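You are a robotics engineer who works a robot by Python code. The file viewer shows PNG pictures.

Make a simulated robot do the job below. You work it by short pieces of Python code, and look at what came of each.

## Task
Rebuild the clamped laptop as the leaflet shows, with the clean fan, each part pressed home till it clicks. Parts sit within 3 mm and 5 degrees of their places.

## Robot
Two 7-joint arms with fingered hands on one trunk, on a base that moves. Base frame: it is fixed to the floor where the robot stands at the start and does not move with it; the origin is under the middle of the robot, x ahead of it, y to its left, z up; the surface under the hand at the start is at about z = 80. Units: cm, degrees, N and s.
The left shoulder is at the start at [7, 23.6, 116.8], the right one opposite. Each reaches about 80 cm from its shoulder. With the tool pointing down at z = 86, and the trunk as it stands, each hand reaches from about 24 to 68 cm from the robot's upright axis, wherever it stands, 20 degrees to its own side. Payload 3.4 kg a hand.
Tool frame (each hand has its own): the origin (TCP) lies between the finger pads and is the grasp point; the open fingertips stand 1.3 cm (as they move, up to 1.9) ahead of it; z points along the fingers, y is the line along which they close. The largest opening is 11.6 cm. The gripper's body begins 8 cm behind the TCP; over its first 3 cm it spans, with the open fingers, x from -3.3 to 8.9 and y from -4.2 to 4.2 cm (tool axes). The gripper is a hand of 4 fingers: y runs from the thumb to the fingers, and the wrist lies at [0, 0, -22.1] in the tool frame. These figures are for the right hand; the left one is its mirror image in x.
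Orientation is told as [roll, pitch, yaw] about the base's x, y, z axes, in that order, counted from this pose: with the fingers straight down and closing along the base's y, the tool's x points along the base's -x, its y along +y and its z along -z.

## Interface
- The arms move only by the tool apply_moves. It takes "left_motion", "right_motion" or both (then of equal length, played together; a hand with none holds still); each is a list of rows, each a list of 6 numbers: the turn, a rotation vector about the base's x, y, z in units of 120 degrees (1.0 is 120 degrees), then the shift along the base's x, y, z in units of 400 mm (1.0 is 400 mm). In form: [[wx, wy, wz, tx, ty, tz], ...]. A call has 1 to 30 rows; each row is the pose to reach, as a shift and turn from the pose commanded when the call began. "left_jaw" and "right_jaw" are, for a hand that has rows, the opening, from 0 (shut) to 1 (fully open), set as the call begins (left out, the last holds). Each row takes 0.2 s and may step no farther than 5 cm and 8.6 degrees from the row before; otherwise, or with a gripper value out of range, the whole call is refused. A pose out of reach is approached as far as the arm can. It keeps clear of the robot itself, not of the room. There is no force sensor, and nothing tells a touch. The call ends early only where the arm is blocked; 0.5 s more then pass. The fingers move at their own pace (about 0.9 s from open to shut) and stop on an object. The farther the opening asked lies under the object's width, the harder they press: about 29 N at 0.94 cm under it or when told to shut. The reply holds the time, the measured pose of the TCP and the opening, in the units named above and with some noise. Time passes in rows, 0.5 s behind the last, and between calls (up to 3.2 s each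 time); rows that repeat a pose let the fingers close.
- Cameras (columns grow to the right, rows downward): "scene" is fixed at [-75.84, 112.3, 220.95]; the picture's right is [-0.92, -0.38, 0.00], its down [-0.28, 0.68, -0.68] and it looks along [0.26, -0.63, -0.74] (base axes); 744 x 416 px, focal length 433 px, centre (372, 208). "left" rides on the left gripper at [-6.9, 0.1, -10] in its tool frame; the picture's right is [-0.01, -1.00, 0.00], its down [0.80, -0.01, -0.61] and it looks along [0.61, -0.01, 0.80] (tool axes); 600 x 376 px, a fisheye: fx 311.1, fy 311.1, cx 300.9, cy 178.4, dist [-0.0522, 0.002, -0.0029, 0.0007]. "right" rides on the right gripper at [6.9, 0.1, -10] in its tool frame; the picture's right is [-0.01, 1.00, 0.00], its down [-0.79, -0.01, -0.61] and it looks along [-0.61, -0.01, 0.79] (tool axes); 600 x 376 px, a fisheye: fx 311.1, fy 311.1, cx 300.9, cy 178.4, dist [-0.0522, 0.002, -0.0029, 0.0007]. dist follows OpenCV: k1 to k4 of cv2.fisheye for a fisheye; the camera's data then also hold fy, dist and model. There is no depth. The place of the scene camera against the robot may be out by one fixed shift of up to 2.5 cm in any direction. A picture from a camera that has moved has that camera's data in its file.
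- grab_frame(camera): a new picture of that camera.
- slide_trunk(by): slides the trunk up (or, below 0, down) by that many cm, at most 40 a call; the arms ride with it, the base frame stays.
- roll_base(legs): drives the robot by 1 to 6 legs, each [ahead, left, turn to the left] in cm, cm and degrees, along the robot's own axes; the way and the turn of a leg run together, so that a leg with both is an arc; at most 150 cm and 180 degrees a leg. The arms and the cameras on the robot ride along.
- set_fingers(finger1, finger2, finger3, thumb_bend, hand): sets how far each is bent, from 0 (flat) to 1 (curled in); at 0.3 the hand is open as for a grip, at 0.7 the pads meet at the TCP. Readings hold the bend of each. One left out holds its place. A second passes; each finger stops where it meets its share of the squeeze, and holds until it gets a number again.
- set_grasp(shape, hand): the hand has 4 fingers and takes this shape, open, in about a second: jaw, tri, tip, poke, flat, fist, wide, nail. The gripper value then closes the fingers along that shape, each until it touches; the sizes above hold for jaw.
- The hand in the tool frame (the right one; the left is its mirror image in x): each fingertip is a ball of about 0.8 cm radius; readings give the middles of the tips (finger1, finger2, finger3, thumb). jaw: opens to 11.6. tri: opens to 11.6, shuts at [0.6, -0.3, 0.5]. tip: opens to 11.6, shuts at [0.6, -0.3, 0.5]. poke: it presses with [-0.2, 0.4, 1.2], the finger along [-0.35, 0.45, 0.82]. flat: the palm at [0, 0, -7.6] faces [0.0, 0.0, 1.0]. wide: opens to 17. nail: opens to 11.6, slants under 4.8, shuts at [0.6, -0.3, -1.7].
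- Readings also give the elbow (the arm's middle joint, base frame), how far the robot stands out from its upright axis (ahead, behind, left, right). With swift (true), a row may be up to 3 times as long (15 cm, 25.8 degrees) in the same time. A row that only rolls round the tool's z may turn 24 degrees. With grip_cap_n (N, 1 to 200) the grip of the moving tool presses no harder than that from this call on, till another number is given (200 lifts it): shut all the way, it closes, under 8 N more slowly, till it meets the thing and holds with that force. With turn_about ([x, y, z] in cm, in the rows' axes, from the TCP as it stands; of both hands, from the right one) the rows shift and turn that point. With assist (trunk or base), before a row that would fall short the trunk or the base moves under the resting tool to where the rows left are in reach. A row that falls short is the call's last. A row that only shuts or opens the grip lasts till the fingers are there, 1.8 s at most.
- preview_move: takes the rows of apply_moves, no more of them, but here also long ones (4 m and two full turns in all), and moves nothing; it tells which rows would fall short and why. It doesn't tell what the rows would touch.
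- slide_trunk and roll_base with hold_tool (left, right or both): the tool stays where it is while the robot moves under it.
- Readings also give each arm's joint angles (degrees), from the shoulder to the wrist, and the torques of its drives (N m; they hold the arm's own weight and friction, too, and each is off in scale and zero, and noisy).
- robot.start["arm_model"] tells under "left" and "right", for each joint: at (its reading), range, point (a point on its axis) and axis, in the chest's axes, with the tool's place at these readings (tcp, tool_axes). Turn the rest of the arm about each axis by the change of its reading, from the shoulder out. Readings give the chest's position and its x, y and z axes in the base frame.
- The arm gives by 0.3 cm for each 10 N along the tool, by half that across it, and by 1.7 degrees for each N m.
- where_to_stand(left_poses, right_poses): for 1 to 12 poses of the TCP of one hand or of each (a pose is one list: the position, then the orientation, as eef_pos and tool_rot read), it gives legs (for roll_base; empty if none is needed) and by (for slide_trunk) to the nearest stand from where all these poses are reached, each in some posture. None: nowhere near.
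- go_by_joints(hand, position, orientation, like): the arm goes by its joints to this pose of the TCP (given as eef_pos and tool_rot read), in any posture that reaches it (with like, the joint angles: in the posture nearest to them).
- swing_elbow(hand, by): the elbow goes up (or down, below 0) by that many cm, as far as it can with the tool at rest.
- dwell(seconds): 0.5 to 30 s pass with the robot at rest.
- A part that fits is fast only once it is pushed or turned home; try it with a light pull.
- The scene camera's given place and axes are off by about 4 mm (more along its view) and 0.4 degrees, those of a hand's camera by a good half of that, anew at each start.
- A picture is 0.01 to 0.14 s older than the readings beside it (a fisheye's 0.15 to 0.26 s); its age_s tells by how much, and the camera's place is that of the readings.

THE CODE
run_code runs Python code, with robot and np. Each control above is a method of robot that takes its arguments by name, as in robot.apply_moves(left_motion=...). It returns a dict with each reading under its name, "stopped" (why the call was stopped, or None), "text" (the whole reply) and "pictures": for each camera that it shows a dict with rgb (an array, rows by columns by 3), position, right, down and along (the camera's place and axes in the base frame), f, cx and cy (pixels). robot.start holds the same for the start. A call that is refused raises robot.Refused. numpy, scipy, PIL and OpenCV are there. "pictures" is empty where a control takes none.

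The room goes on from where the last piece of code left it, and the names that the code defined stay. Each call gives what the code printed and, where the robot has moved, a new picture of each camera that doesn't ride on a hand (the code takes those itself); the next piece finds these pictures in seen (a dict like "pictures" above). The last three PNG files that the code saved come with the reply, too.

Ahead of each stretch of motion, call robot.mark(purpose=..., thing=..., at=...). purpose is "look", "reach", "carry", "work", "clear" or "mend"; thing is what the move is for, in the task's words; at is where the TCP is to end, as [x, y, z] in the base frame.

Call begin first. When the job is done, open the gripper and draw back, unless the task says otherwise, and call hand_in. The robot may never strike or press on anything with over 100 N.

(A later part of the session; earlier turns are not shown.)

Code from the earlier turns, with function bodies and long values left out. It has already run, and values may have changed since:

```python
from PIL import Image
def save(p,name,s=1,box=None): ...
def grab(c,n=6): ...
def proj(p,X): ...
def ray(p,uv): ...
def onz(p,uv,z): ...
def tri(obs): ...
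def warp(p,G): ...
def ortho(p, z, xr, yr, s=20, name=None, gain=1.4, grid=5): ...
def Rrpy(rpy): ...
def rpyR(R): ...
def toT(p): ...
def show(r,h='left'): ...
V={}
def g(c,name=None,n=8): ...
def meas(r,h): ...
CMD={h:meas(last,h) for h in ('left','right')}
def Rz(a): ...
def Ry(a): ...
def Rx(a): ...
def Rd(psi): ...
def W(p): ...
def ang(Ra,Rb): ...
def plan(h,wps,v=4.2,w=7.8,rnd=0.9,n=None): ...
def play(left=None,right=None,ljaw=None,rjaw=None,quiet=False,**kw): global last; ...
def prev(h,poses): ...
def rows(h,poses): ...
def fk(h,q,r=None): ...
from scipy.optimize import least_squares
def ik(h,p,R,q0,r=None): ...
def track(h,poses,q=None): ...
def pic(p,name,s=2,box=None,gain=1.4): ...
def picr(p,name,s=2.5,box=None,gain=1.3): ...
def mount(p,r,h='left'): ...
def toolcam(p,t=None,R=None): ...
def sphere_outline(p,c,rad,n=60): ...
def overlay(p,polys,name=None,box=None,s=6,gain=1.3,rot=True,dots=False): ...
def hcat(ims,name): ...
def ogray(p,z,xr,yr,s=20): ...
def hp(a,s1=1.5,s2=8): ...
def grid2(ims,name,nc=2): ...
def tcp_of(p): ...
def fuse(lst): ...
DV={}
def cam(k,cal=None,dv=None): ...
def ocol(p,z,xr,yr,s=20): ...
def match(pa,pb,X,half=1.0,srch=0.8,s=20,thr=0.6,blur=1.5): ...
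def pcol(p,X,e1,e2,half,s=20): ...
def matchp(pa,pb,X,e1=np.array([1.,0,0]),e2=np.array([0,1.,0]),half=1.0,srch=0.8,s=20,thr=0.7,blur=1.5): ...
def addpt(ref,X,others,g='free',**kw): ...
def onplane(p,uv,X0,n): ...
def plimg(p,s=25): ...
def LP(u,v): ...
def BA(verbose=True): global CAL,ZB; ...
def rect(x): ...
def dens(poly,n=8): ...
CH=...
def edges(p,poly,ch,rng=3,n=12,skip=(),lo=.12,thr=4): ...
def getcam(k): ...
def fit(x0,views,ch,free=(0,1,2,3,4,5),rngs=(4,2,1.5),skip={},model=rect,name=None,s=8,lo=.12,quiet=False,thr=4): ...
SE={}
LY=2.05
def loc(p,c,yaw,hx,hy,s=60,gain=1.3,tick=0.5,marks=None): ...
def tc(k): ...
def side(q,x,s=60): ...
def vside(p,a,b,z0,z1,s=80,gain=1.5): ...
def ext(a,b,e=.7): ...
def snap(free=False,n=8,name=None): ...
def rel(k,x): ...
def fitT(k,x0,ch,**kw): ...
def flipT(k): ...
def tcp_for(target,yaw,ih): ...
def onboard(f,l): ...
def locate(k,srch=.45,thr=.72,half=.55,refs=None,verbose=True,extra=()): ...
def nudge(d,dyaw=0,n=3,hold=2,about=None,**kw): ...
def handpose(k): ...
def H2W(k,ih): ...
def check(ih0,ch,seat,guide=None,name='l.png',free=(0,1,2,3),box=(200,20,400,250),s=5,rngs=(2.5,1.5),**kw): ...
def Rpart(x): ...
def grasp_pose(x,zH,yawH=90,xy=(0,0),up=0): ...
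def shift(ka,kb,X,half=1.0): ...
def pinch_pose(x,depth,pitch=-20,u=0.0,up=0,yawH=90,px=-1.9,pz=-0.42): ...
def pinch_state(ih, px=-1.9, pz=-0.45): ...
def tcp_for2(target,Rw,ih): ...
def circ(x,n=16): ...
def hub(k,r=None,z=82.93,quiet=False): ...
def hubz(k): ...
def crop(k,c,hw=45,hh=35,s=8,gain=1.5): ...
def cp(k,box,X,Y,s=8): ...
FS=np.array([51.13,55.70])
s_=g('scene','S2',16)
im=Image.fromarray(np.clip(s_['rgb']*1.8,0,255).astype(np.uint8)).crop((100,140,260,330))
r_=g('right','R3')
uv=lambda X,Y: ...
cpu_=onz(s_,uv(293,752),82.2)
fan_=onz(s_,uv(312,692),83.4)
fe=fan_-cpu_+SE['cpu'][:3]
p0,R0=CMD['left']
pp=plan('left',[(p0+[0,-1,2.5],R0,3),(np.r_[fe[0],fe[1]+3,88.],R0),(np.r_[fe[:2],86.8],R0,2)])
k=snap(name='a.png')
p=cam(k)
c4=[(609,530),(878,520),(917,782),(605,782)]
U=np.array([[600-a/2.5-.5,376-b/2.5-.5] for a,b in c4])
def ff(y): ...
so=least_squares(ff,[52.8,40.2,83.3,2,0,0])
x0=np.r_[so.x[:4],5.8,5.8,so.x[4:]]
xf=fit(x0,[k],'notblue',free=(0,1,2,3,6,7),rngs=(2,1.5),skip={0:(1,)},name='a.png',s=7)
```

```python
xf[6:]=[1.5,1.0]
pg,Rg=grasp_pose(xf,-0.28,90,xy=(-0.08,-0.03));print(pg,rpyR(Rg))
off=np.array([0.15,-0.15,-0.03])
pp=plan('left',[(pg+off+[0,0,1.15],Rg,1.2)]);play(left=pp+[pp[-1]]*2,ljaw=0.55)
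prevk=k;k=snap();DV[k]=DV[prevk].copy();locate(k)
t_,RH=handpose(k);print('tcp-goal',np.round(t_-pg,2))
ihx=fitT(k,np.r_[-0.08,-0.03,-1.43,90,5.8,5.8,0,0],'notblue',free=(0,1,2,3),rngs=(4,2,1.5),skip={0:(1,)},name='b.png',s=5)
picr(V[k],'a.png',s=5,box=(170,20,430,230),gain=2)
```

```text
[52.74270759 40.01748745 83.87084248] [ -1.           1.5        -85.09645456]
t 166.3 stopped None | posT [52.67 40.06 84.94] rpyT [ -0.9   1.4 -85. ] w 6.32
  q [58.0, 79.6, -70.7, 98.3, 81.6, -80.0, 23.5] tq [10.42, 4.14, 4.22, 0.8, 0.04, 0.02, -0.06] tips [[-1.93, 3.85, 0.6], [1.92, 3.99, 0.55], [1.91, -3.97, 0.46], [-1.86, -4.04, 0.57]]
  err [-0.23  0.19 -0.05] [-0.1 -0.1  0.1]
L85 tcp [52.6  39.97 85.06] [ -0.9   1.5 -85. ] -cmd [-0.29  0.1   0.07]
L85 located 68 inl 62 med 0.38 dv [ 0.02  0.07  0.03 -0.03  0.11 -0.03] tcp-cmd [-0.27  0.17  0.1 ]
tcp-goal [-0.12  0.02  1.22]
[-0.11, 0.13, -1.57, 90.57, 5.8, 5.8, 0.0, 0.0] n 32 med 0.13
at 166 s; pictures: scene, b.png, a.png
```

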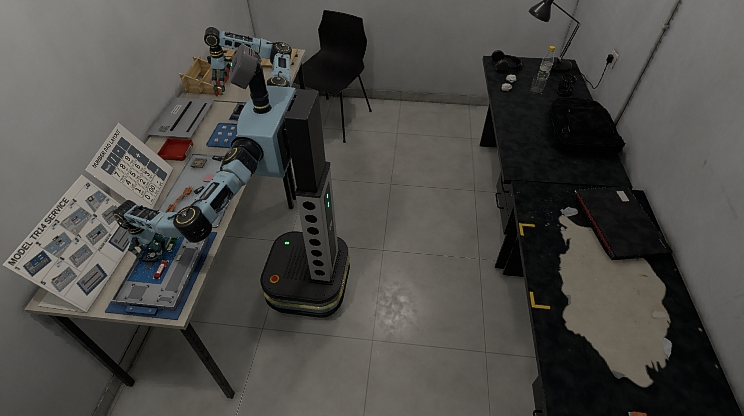

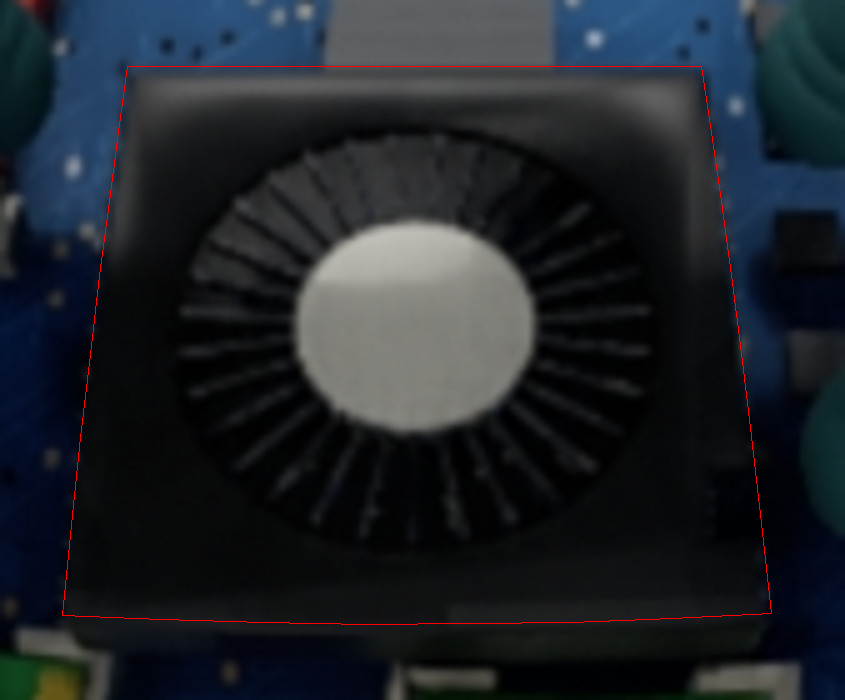

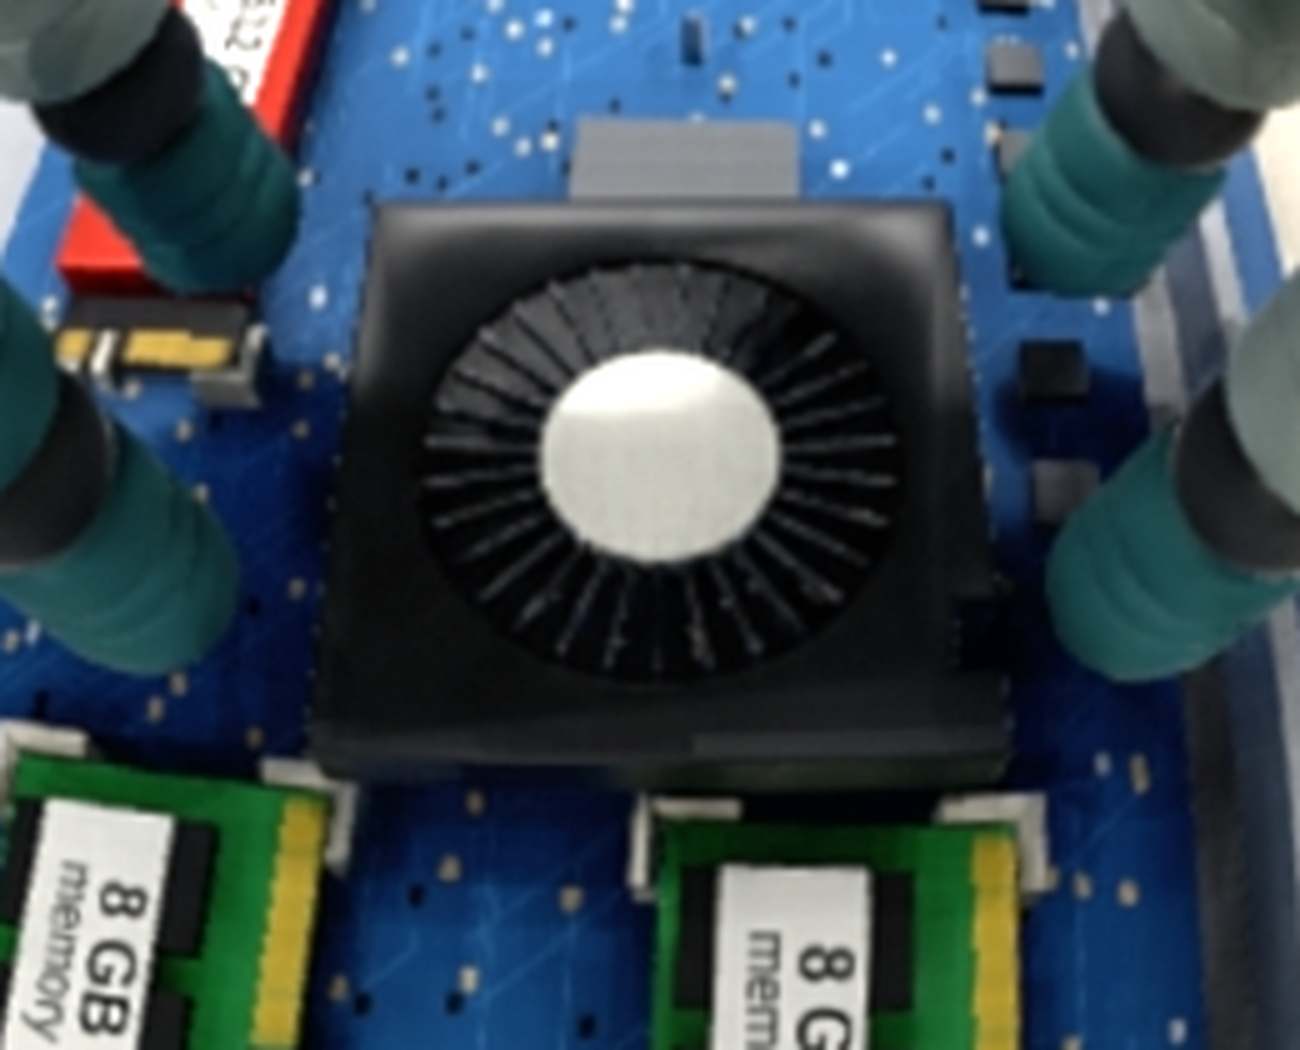

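```python
nudge([0.1,0,-1.25],dyaw=0.4,n=4,hold=1)
prevk=k;k=snap();DV[k]=DV[prevk].copy()
ihx=fitT(k,np.r_[-0.1,0.0,-0.3,90.2,5.8,5.8,0,0],'notblue',free=(0,1,2,3),rngs=(3,2,1.5),skip={0:(1,)})
if -0.38<ihx[2]<-0.1 and abs(ihx[1])<0.22:
    play(left=[CMD['left']]*4,ljaw=0.0,grip_cap_n=10)
    prevk=k;k=snap();DV[k]=DV[prevk].copy()
    ih=fitT(k,ihx,'notblue',free=(0,1,2,3),rngs=(3,2,1.5),skip={0:(1,)},name='b.png',s=5)
picr(V[k],'a.png',s=5,box=(170,20,430,230),gain=2)
```

```text
t 167.4 stopped None | posT [52.92 39.96 83.74] rpyT [ -1.1   1.5 -84.6] w 6.34
  q [57.1, 78.2, -71.2, 96.8, 80.9, -78.9, 23.8] tq [10.22, 4.78, 4.17, 0.36, 0.01, -0.07, -0.03] tips [[-1.93, 3.85, 0.6], [1.92, 3.99, 0.55], [1.91, -3.97, 0.46], [-1.86, -4.04, 0.57]]
  err [-0.07  0.1  -0.  ] [-0.   0.1  0.1]
L86 tcp [52.85 39.83 83.85] [ -1.1   1.5 -84.6] -cmd [-0.15 -0.04  0.11]
[-0.17, -0.12, -0.42, 90.36, 5.8, 5.8, 0.0, 0.0] n 27 med 0.13
at 167 s; pictures: scene, a.png
```

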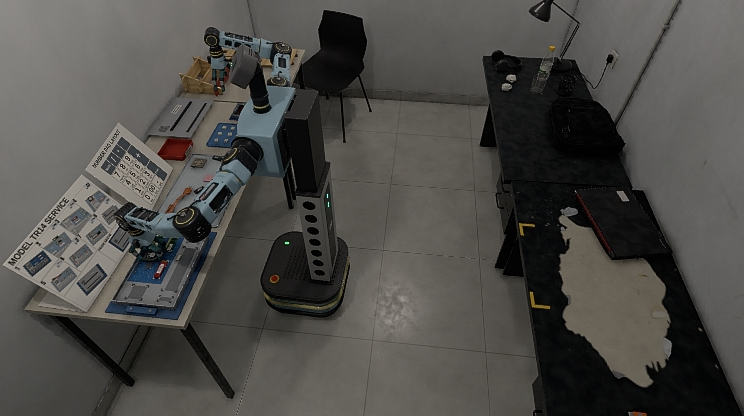

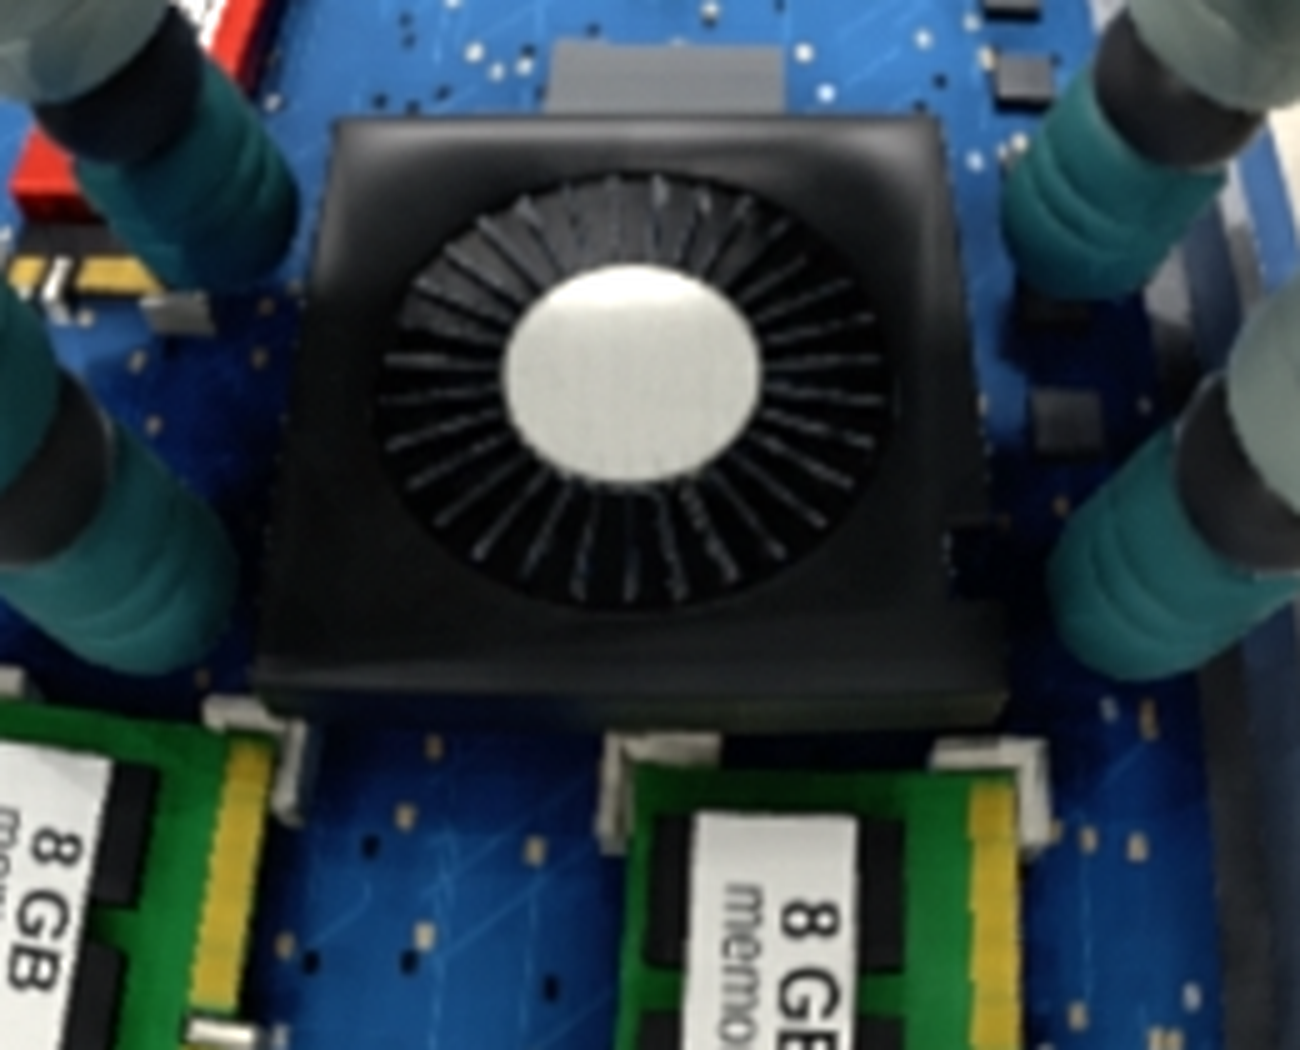

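```python
nudge([0,0.03,-0.2],n=2,hold=0,quiet=True)
play(left=[CMD['left']]*4,ljaw=0.0,grip_cap_n=10)
prevk=k;k=snap();DV[k]=DV[prevk].copy()
ih=fitT(k,np.r_[-0.15,0,-0.22,90.3,5.8,5.8,0,0],'notblue',free=(0,1,2,3),rngs=(3,2,1.5),skip={0:(1,)},name='b.png',s=5)
def hubH(k,z=-0.2,q=False): return fitT(k,np.r_[0,0,z,0,1.08,0,0,0],'bright',free=(0,1,2),rngs=(6,3,1.5),model=circ,lo=.05,quiet=q)
hubH(k);hubH('L70');hubH('L72')
picr(V[k],'a.png',s=5,box=(170,20,430,230),gain=2)
```

```text
t 169.3 stopped None | posT [52.82 39.86 83.64] rpyT [ -1.1   1.5 -84.5] w 5.27
  q [56.9, 78.1, -71.3, 96.7, 80.8, -78.6, 23.8] tq [10.9, 5.11, 4.44, 1.18, 0.04, -0.08, -0.08] tips [[-1.9, 3.49, 0.52], [1.96, 3.57, 0.45], [1.88, -3.43, 0.45], [-1.88, -3.41, 0.42]]
  err [-0.17 -0.04  0.1 ] [-0.   0.1  0.2]
L87 tcp [52.78 39.81 83.67] [ -1.1   1.5 -84.5] -cmd [-0.21 -0.09  0.13]
[-0.07, -0.01, -0.25, 90.79, 5.8, 5.8, 0.0, 0.0] n 15 med 0.08
[-0.23, 0.02, -0.04, 0.0, 1.08, 0.0, 0.0, 0.0] n 187 med 0.19
[0.02, 0.09, -0.16, 0.0, 1.08, 0.0, 0.0, 0.0] n 190 med 0.11
[0.04, 0.1, -0.14, 0.0, 1.08, 0.0, 0.0, 0.0] n 192 med 0.11
at 169 s; pictures: scene, b.png, a.png
```

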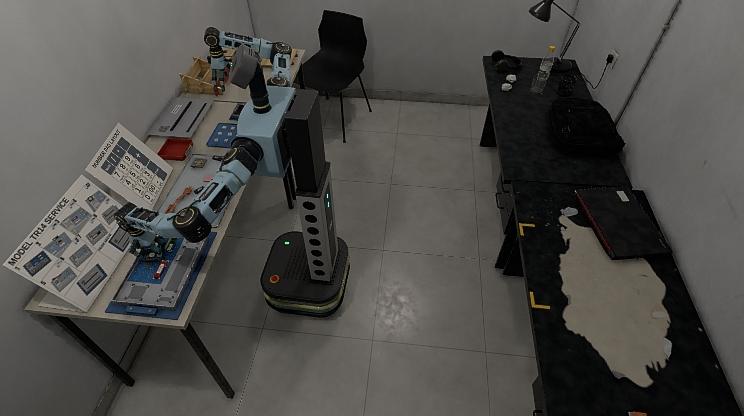

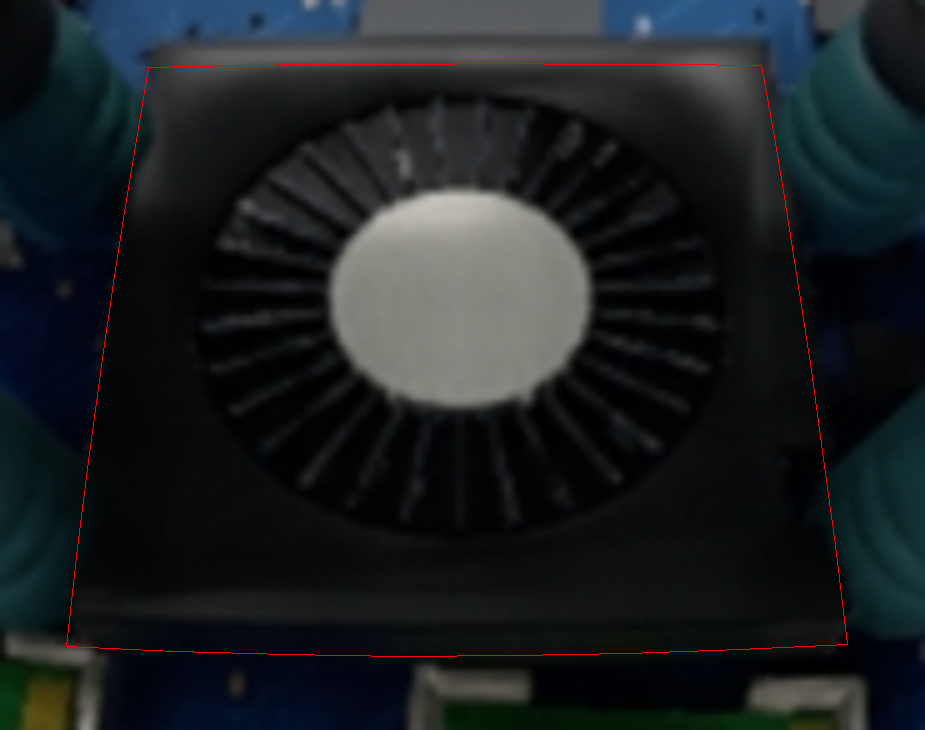

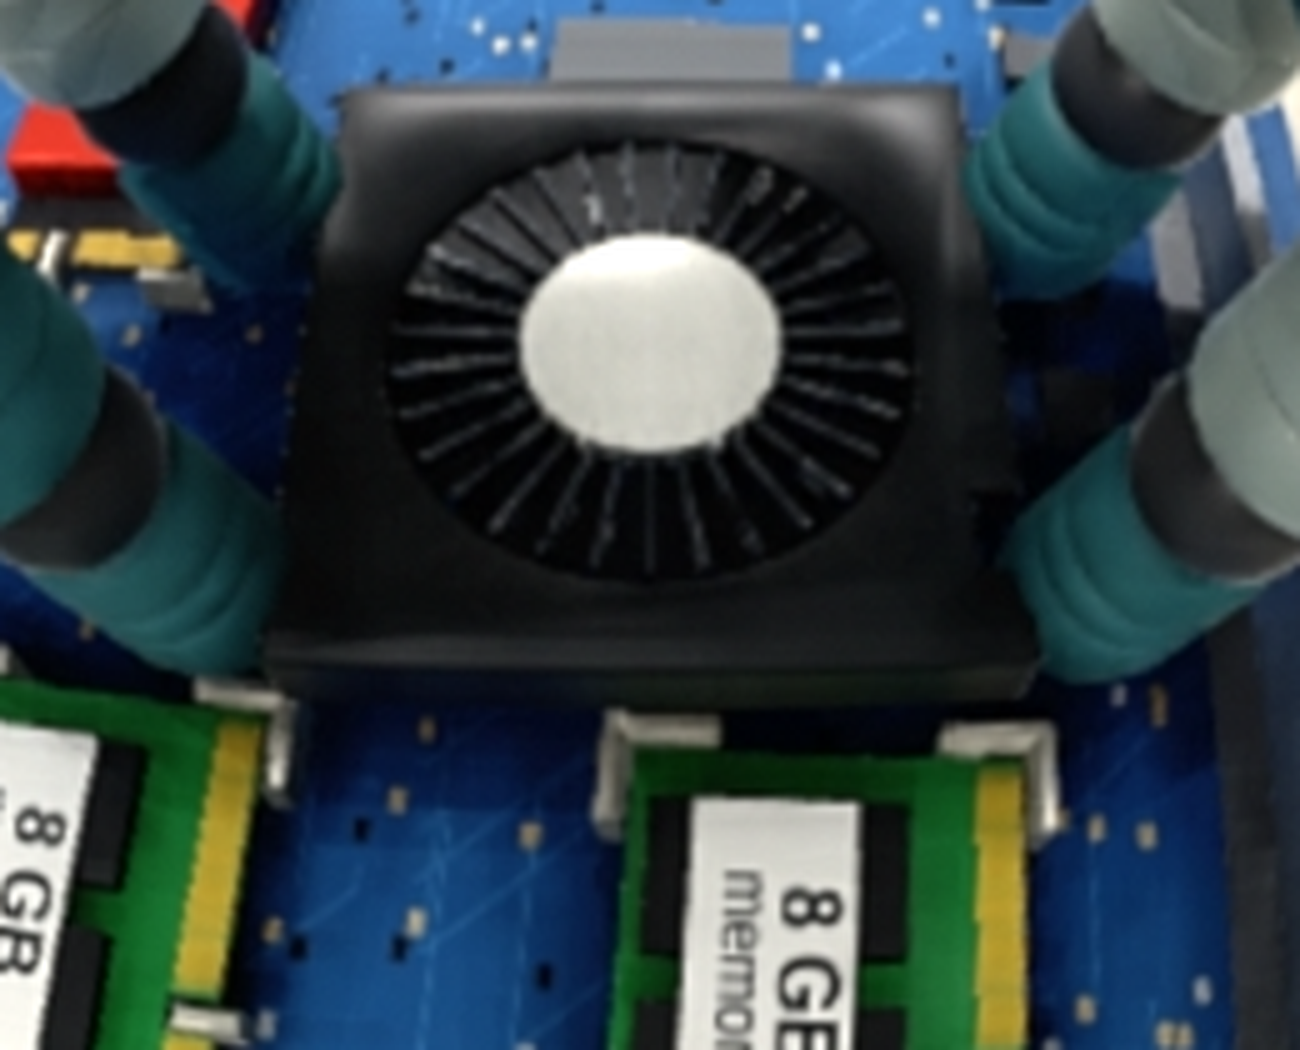

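```python
ih=np.r_[-0.22,0.01,-0.09,90.4,5.8,5.8,0,0]
pf,Rf=tcp_for(np.r_[FS,83.9],LY,ih);pf=pf+[0.15,-0.18,0]
p0,R0=CMD['left']
pp=plan('left',[(p0+[0,0,1.5],R0,1.2),(p0+[0,3,2.3],R0,3),(pf+[0,-2,1.6],Rf,3),(pf+[0,0,1],Rf,2),(pf,Rf,1.0)])
print(len(pp));play(left=pp+[pp[-1]]*2)
k=snap();locate(k);hubH(k)
ih2=fitT(k,ih,'dark',free=(0,1,2,3),rngs=(3,2,1.5),skip={0:(1,)},name='a.png',s=5)
x=H2W(k,ih);print(np.round(x,2),x[:2]-FS)
picr(V[k],'b.png',s=6,box=(190,40,410,230),gain=3)
```

```text
10
t 172.0 stopped None | posT [51.2  55.21 84.02] rpyT [ -0.3   0.  -88.4] w 5.26
  q [54.3, 81.4, -68.0, 70.6, 89.6, -75.9, -10.4] tq [10.65, 5.97, 4.07, 0.12, 0.03, -0.1, -0.06] tips [[-1.9, 3.49, 0.52], [1.96, 3.57, 0.45], [1.88, -3.43, 0.45], [-1.88, -3.41, 0.42]]
  err [-0.08 -0.09  0.03] [-0.   0.3 -0. ]
L88 tcp [51.13 55.11 84.03] [ -0.2   0.  -88.4] -cmd [-0.15 -0.19  0.04]
L88 located 9 inl 4 med 1.08 dv [-0.01  0.14 -0.11  0.01  0.02 -0.01] tcp-cmd [-0.16 -0.05 -0.07]
[-0.22, 0.02, -0.02, 0.0, 1.08, 0.0, 0.0, 0.0] n 187 med 0.19
[-0.31, 0.02, -0.18, 90.66, 5.8, 5.8, 0.0, 0.0] n 12 med 0.09
[5.112e+01 5.547e+01 8.383e+01 1.950e+00 5.800e+00 5.800e+00 3.000e-02
 2.700e-01] [-0.00544926 -0.22994248]
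at 172 s; pictures: scene, a.png, b.png
```

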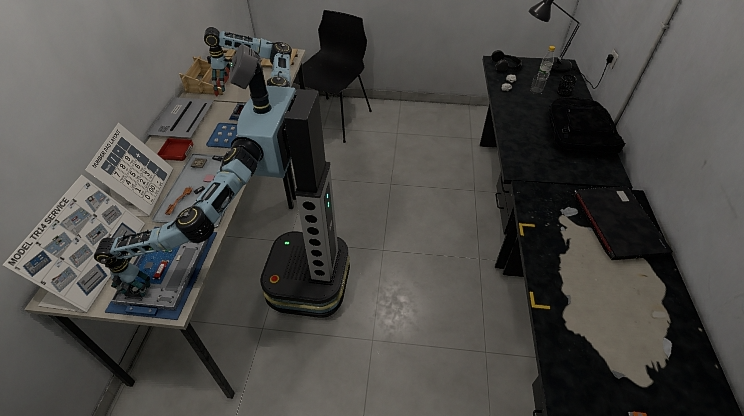

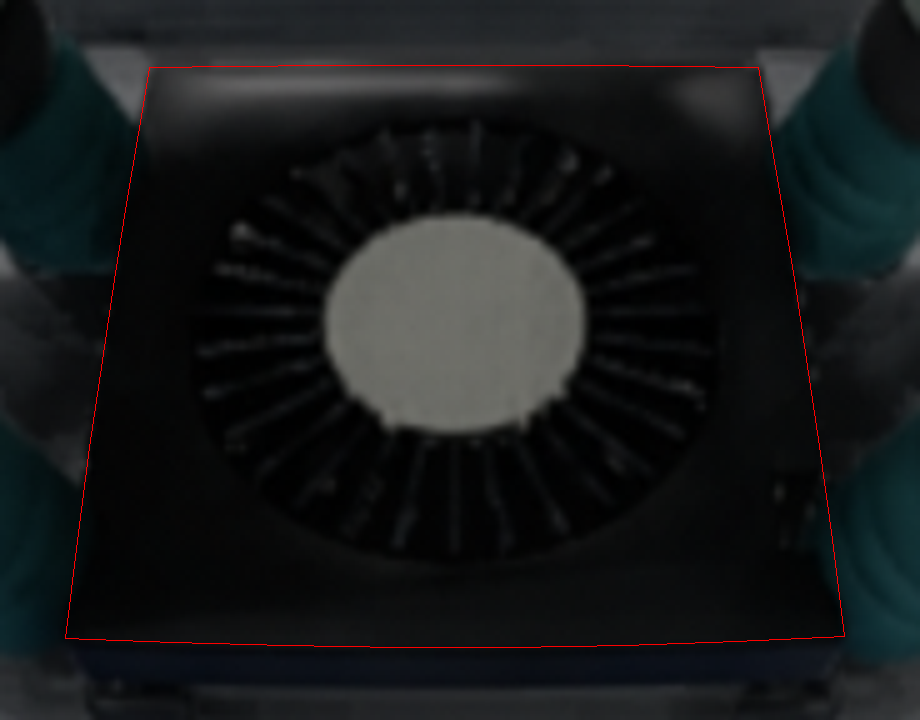

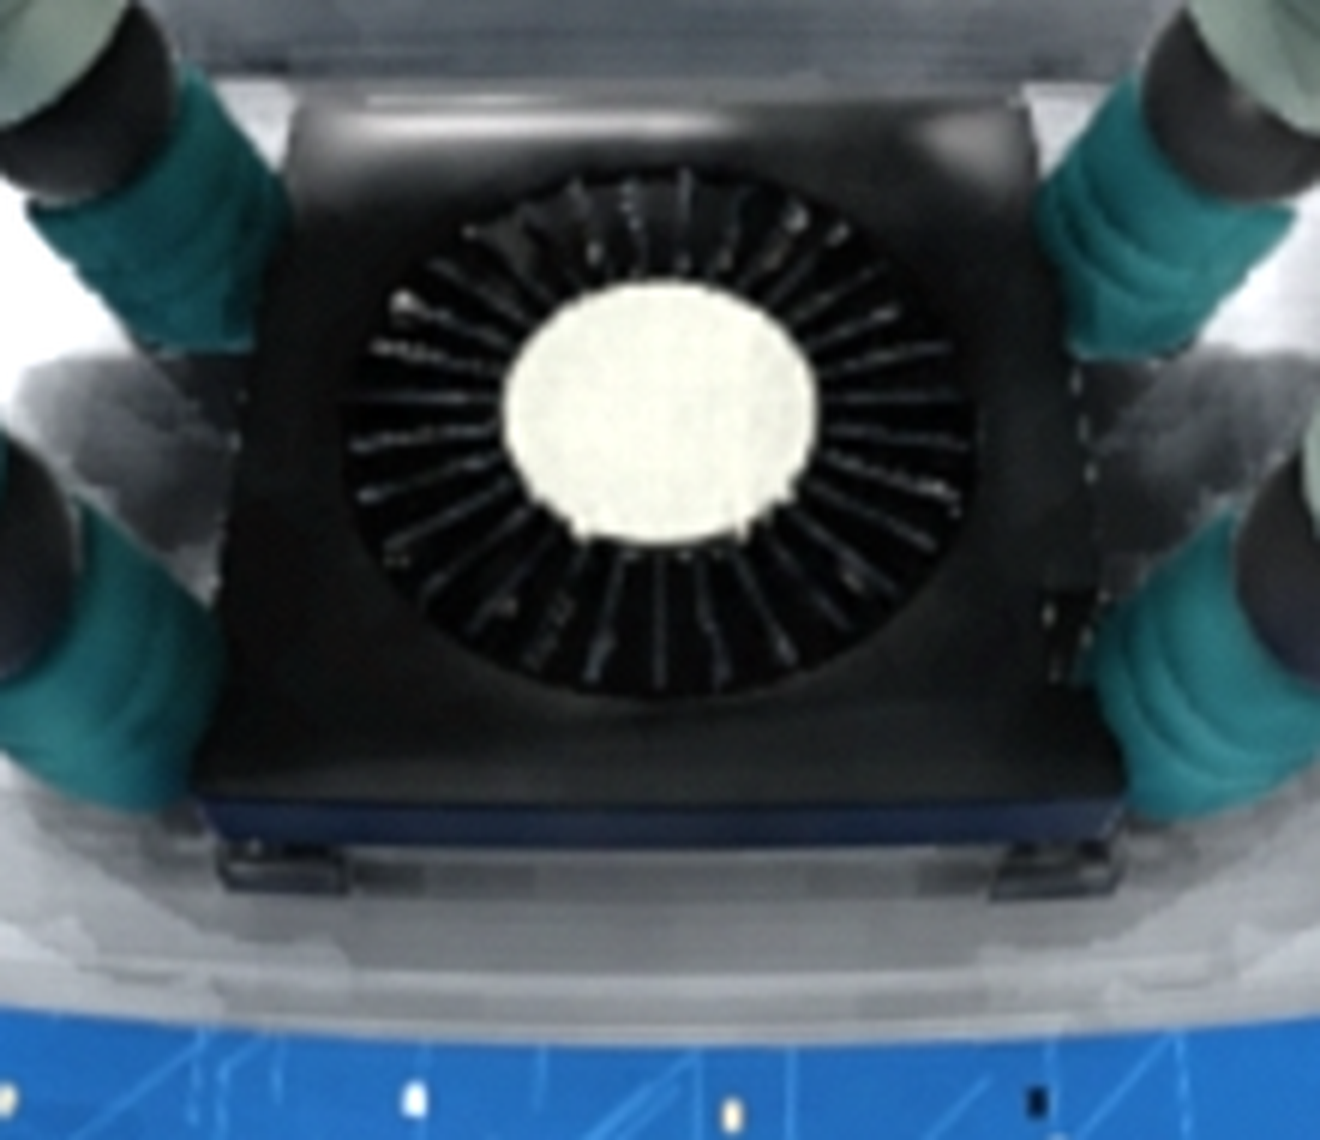

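```python
nudge([0.03,0.2,-0.52],n=4,hold=2)
prevk=k;k=snap();DV[k]=DV[prevk].copy();locate(k);hubH(k)
ih2=fitT(k,ih2,'dark',free=(0,1,2,3),rngs=(3,2,1.5),skip={0:(1,)})
x=H2W(k,ih2);print(np.round(x,2),x[:2]-FS)
def cr(k):return Image.fromarray(np.clip(V[k]['rgb']*3,0,255).astype(np.uint8)).crop((200,55,400,220)).rotate(180).resize((800,660),Image.BICUBIC)
hcat([cr(k),cr('L75')],'b.png')
```

```text
t 173.3 stopped None | posT [51.23 55.38 83.54] rpyT [ -0.3   0.  -88.5] w 5.26
  q [54.0, 80.7, -68.1, 69.2, 89.7, -75.4, -11.3] tq [10.29, 7.27, 4.04, 0.31, 0.07, -0.03, 0.0] tips [[-1.9, 3.49, 0.52], [1.96, 3.57, 0.45], [1.88, -3.43, 0.45], [-1.88, -3.41, 0.42]]
  err [-0.08 -0.12  0.07] [-0.   0.3 -0.1]
L89 tcp [51.21 55.49 83.55] [ -0.2   0.  -88.6] -cmd [-0.1  -0.01  0.08]
L89 located 6 inl 4 med 0.77 dv [-0.07 -0.01 -0.05  0.    0.01 -0.  ] tcp-cmd [-0.17 -0.02  0.03]
[-0.22, 0.02, -0.03, 0.0, 1.08, 0.0, 0.0, 0.0] n 187 med 0.18
[-0.33, 0.02, -0.16, 90.85, 5.8, 5.8, 0.0, 0.0] n 19 med 0.17
[5.114e+01 5.581e+01 8.334e+01 2.300e+00 5.800e+00 5.800e+00 1.000e-02
 2.600e-01] [0.01282612 0.10679281]
at 173 s; pictures: scene, b.png
```

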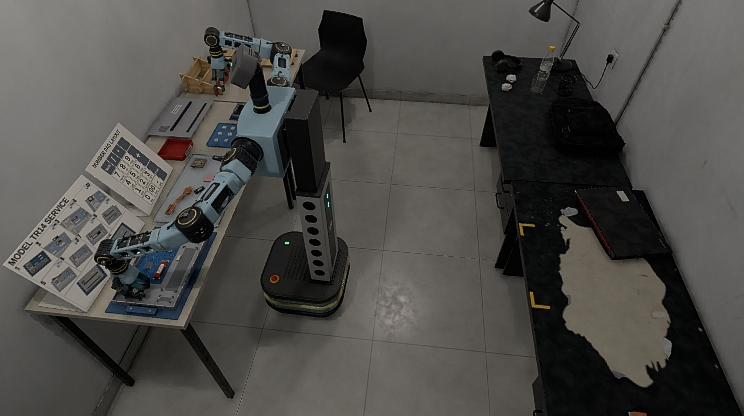

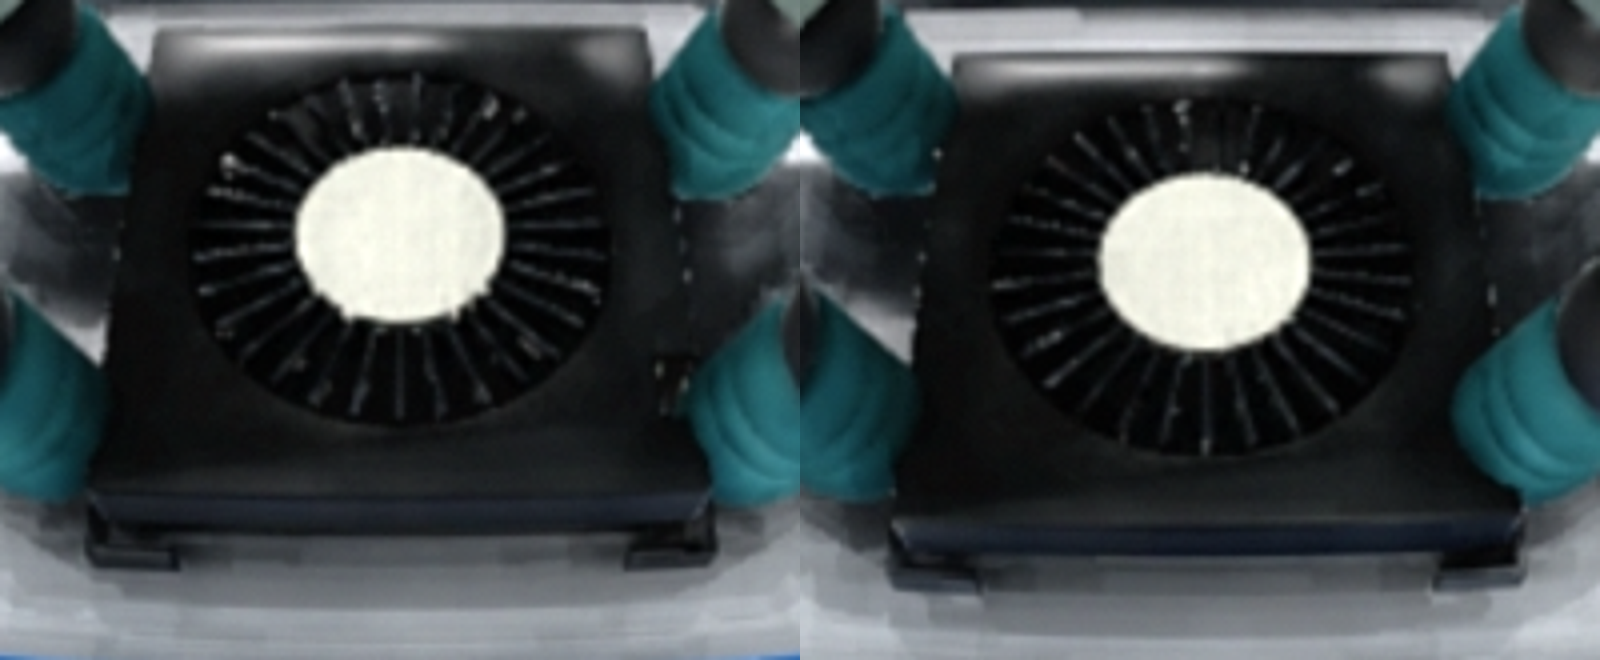

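```python
nudge([0,0,-0.22],n=2,hold=1)
play(left=[CMD['left']]*3,ljaw=0.57)
prevk=k;k=snap();DV[k]=DV[prevk].copy();locate(k);print(hubz(k));hubH(k,-0.5);hubH('L76',-0.5)
hcat([cr(k),cr('L76')],'b.png')
```

```text
t 174.0 stopped None | posT [51.27 55.42 83.28] rpyT [ -0.3   0.  -88.4] w 5.26
  q [53.8, 80.6, -68.1, 69.1, 89.7, -75.1, -11.2] tq [9.74, 5.89, 3.56, 0.03, 0.17, 0.1, -0.09] tips [[-1.9, 3.49, 0.52], [1.96, 3.57, 0.45], [1.88, -3.43, 0.45], [-1.88, -3.41, 0.42]]
  err [-0.04 -0.08  0.03] [-0.   0.3 -0. ]
t 175.4 stopped None | posT [51.27 55.42 83.29] rpyT [ -0.3   0.  -88.4] w 6.62
  q [53.8, 80.6, -68.1, 69.1, 89.7, -75.1, -11.2] tq [10.06, 6.31, 4.27, 0.46, 0.04, -0.06, -0.05] tips [[-1.99, 4.11, 0.44], [1.92, 4.05, 0.5], [1.91, -4.11, 0.52], [-1.89, -4.06, 0.53]]
  err [-0.04 -0.08  0.04] [-0.   0.3 -0. ]
L90 tcp [51.26 55.37 83.4 ] [ -0.2  -0.  -88.5] -cmd [-0.04 -0.13  0.15]
L90 located 8 inl 5 med 0.55 dv [-0.14  0.08 -0.02 -0.    0.02 -0.1 ] tcp-cmd [-0.19 -0.05  0.13]
[51.11 55.71 82.86]
[-0.21, 0.0, -0.44, 0.0, 1.08, 0.0, 0.0, 0.0] n 189 med 0.12
[-0.0, 0.02, -0.36, 0.0, 1.08, 0.0, 0.0, 0.0] n 192 med 0.2
at 175 s; pictures: scene, b.png
```

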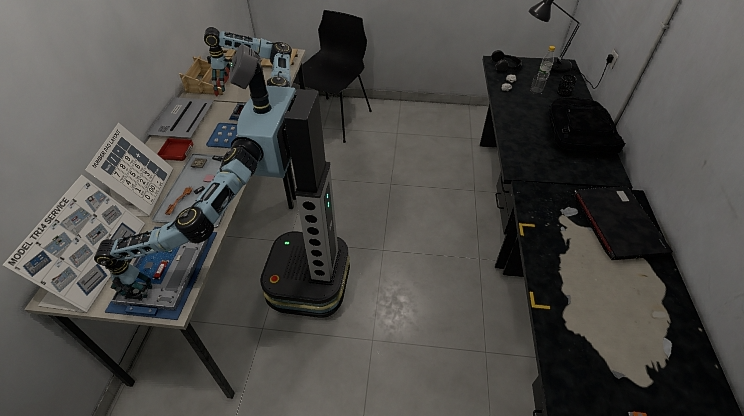

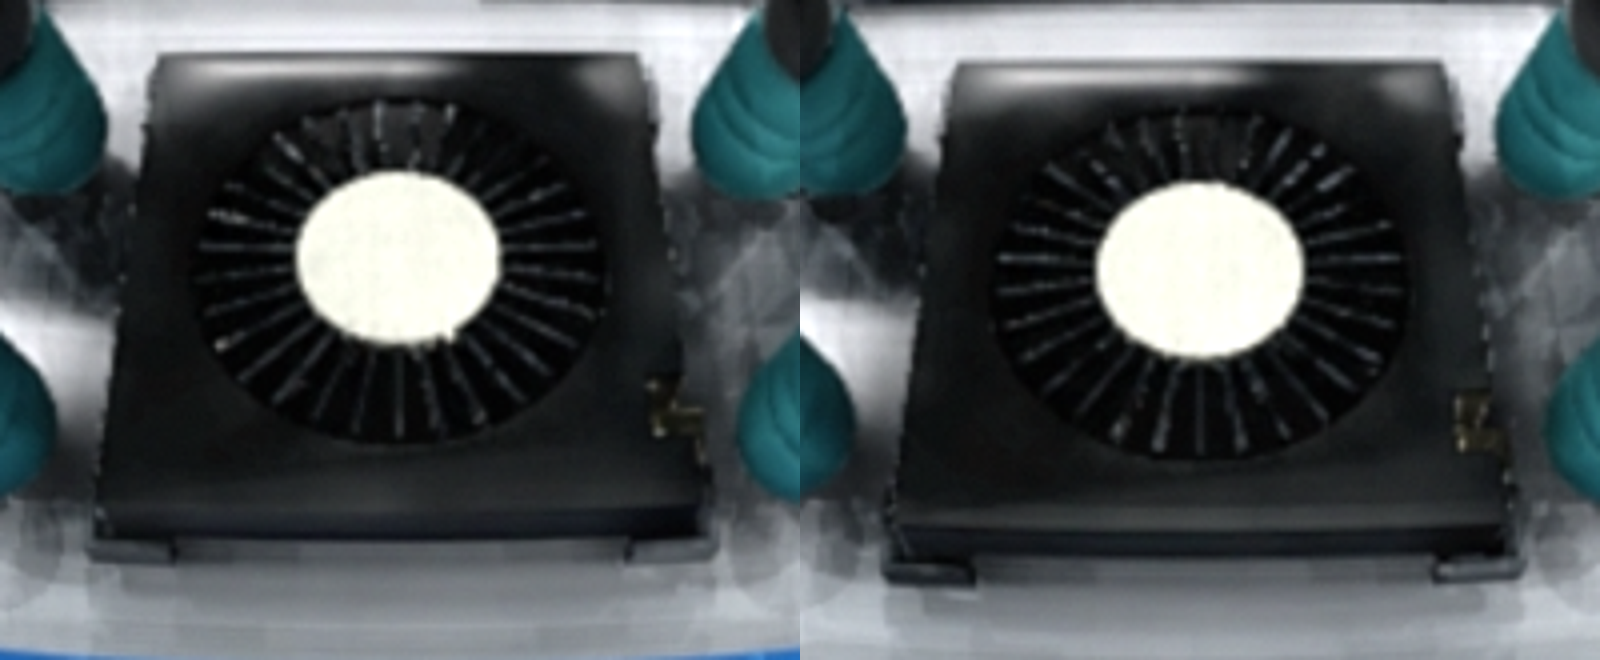

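```python
robot.mark(purpose='work',thing='clean fan',at=W([51.15,55.7,84.0]))
p0,R0=CMD['left'];R0=Rd(-88.0);pc=np.array([51.25,55.68,84.7])
pp=plan('left',[(np.r_[p0[:2],84.7],R0,1.0)],rnd=0.4);play(left=pp,quiet=True)
pp=[(pc,R0)]*3+[(np.r_[pc[:2],z],R0) for z in (84.5,84.2,83.9,83.6,83.3,83.05,82.85,82.8,82.8)]
play(left=pp,ljaw=0.22,grip_cap_n=30)
prevk=k;k=snap();locate(k);print(hubz(k));hubH(k,-1.3)
play(left=[(np.r_[pc[:2],z],R0) for z in (83.4,84.0,84.35,84.4,84.4)])
prevk=k;k=snap();locate(k);print(hubz(k));hubH(k,-1.6)
hcat([cr(prevk),cr(k)],'b.png')
```

```text
t 179.3 stopped None | posT [51.17 55.72 83.98] rpyT [  0.2   0.1 -87.9] w 2.53
  q [56.0, 80.9, -70.6, 68.6, 90.3, -74.6, -11.3] tq [-0.21, -0.26, -0.98, 2.33, 1.0, -0.39, -0.02] tips [[-1.9, 2.16, 0.38], [1.88, 1.99, 0.38], [1.79, -1.87, 0.39], [-1.78, -1.94, 0.34]]
  err [-0.08  0.04  1.18] [ 0.1 -0.2  0.1]
L91 tcp [51.07 55.66 84.1 ] [  0.3   0.2 -87.9] -cmd [-0.18 -0.02  1.3 ]
L91 located 2 inl 2 med 0.12 dv [-0.09 -0.   -0.04  0.01  0.01 -0.01] tcp-cmd [-0.27 -0.02  1.27]
[51.15 55.71 82.73]
[-0.01, 0.17, -1.28, 0.0, 1.08, 0.0, 0.0, 0.0] n 192 med 0.19
t 180.6 stopped None | posT [51.21 55.74 84.43] rpyT [  0.   -0.1 -88. ] w 2.5
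  q [56.3, 81.5, -70.1, 69.8, 90.2, -75.6, -10.9] tq [9.8, 6.22, 3.76, 0.15, 0.08, 0.06, -0.03] tips [[-1.86, 2.14, 0.46], [1.92, 2.04, 0.44], [1.83, -2.22, 0.45], [-1.71, -2.04, 0.41]]
  err [-0.04  0.06  0.03] [-0.1 -0.  -0. ]
L92 tcp [51.07 55.68 84.48] [  0.  -0. -88.] -cmd [-0.18  0.    0.08]
L92 located 2 inl 2 med 0.05 dv [-0.07 -0.04 -0.03  0.    0.01 -0.02] tcp-cmd [-0.25 -0.03  0.05]
[51.14 55.71 82.7 ]
[-0.01, 0.14, -1.67, 0.0, 1.08, 0.0, 0.0, 0.0] n 192 med 0.2
at 181 s; pictures: scene, b.png
```

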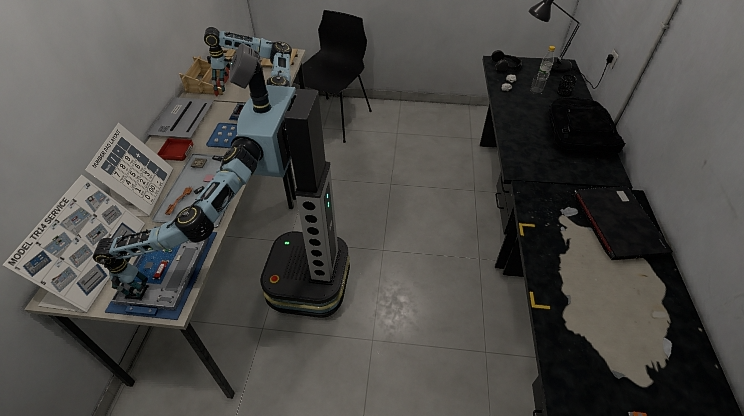

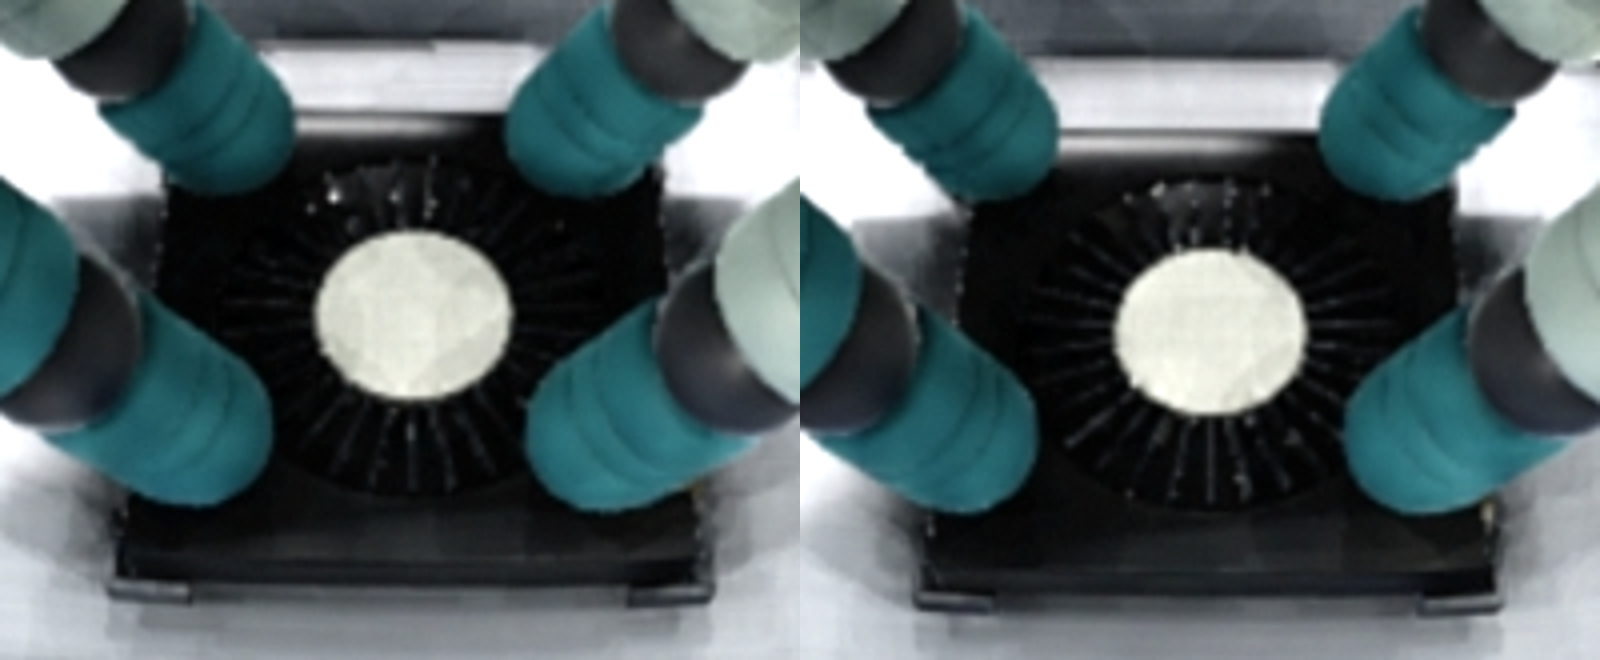

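```python
pc=np.array([51.32,55.68])
play(left=[(np.r_[pc,z],R0) for z in (84.4,84.4,84.1,83.85,83.85)],ljaw=0.45,quiet=True)
play(left=[CMD['left']]*4,ljaw=0.0,grip_cap_n=4)
prevk=k;k=snap();locate(k);print(hubz(k));hubH(k,-1.2)
nudge([0,0,0.35],n=2,hold=2)
prevk=k;k=snap();locate(k);print(hubz(k));hubH(k,-1.3)
hcat([cr(prevk),cr(k)],'b.png')
```

```text
t 183.6 stopped None | posT [51.3  55.6  83.96] rpyT [ -0.1   0.  -88. ] w 3.78
  q [56.0, 80.8, -70.2, 68.9, 90.1, -75.2, -11.1] tq [10.83, 5.41, 3.73, -0.14, 0.02, 0.42, 0.0] tips [[-1.93, 2.75, 0.49], [1.9, 2.66, 0.36], [1.89, -2.55, 0.48], [-1.75, -2.68, 0.37]]
  err [-0.02 -0.08  0.11] [-0.   0.1 -0. ]
L93 tcp [51.2  55.57 84.05] [ -0.1   0.  -88. ] -cmd [-0.12 -0.11  0.2 ]
L93 located 4 inl 4 med 0.58 dv [-0.12  0.02 -0.09  0.01 -0.01  0.21] tcp-cmd [-0.24 -0.09  0.11]
[51.12 55.71 82.61]
[-0.02, 0.05, -1.18, 0.0, 1.08, 0.0, 0.0, 0.0] n 192 med 0.15
t 185.0 stopped None | posT [51.43 55.69 84.27] rpyT [  0.   -0.1 -88. ] w 2.78
  q [56.3, 80.9, -69.9, 69.0, 90.0, -75.7, -11.1] tq [9.45, 6.66, 4.27, 0.46, 0.08, 0.06, -0.01] tips [[-1.91, 1.89, 0.3], [1.93, 2.0, 0.31], [1.97, -1.71, 0.29], [-1.8, -2.01, 0.27]]
  err [0.11 0.01 0.07] [-0.1 -0.  -0. ]
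L94 tcp [51.39 55.65 84.35] [  0.   -0.1 -88. ] -cmd [ 0.07 -0.03  0.15]
L94 located 3 inl 2 med 0.4 dv [-0.13 -0.01 -0.03  0.01 -0.    0.06] tcp-cmd [-0.07 -0.03  0.11]
[51.13 55.71 82.66]
[-0.01, -0.11, -1.56, 0.0, 1.08, 0.0, 0.0, 0.0] n 192 med 0.19
at 185 s; pictures: scene, b.png
```

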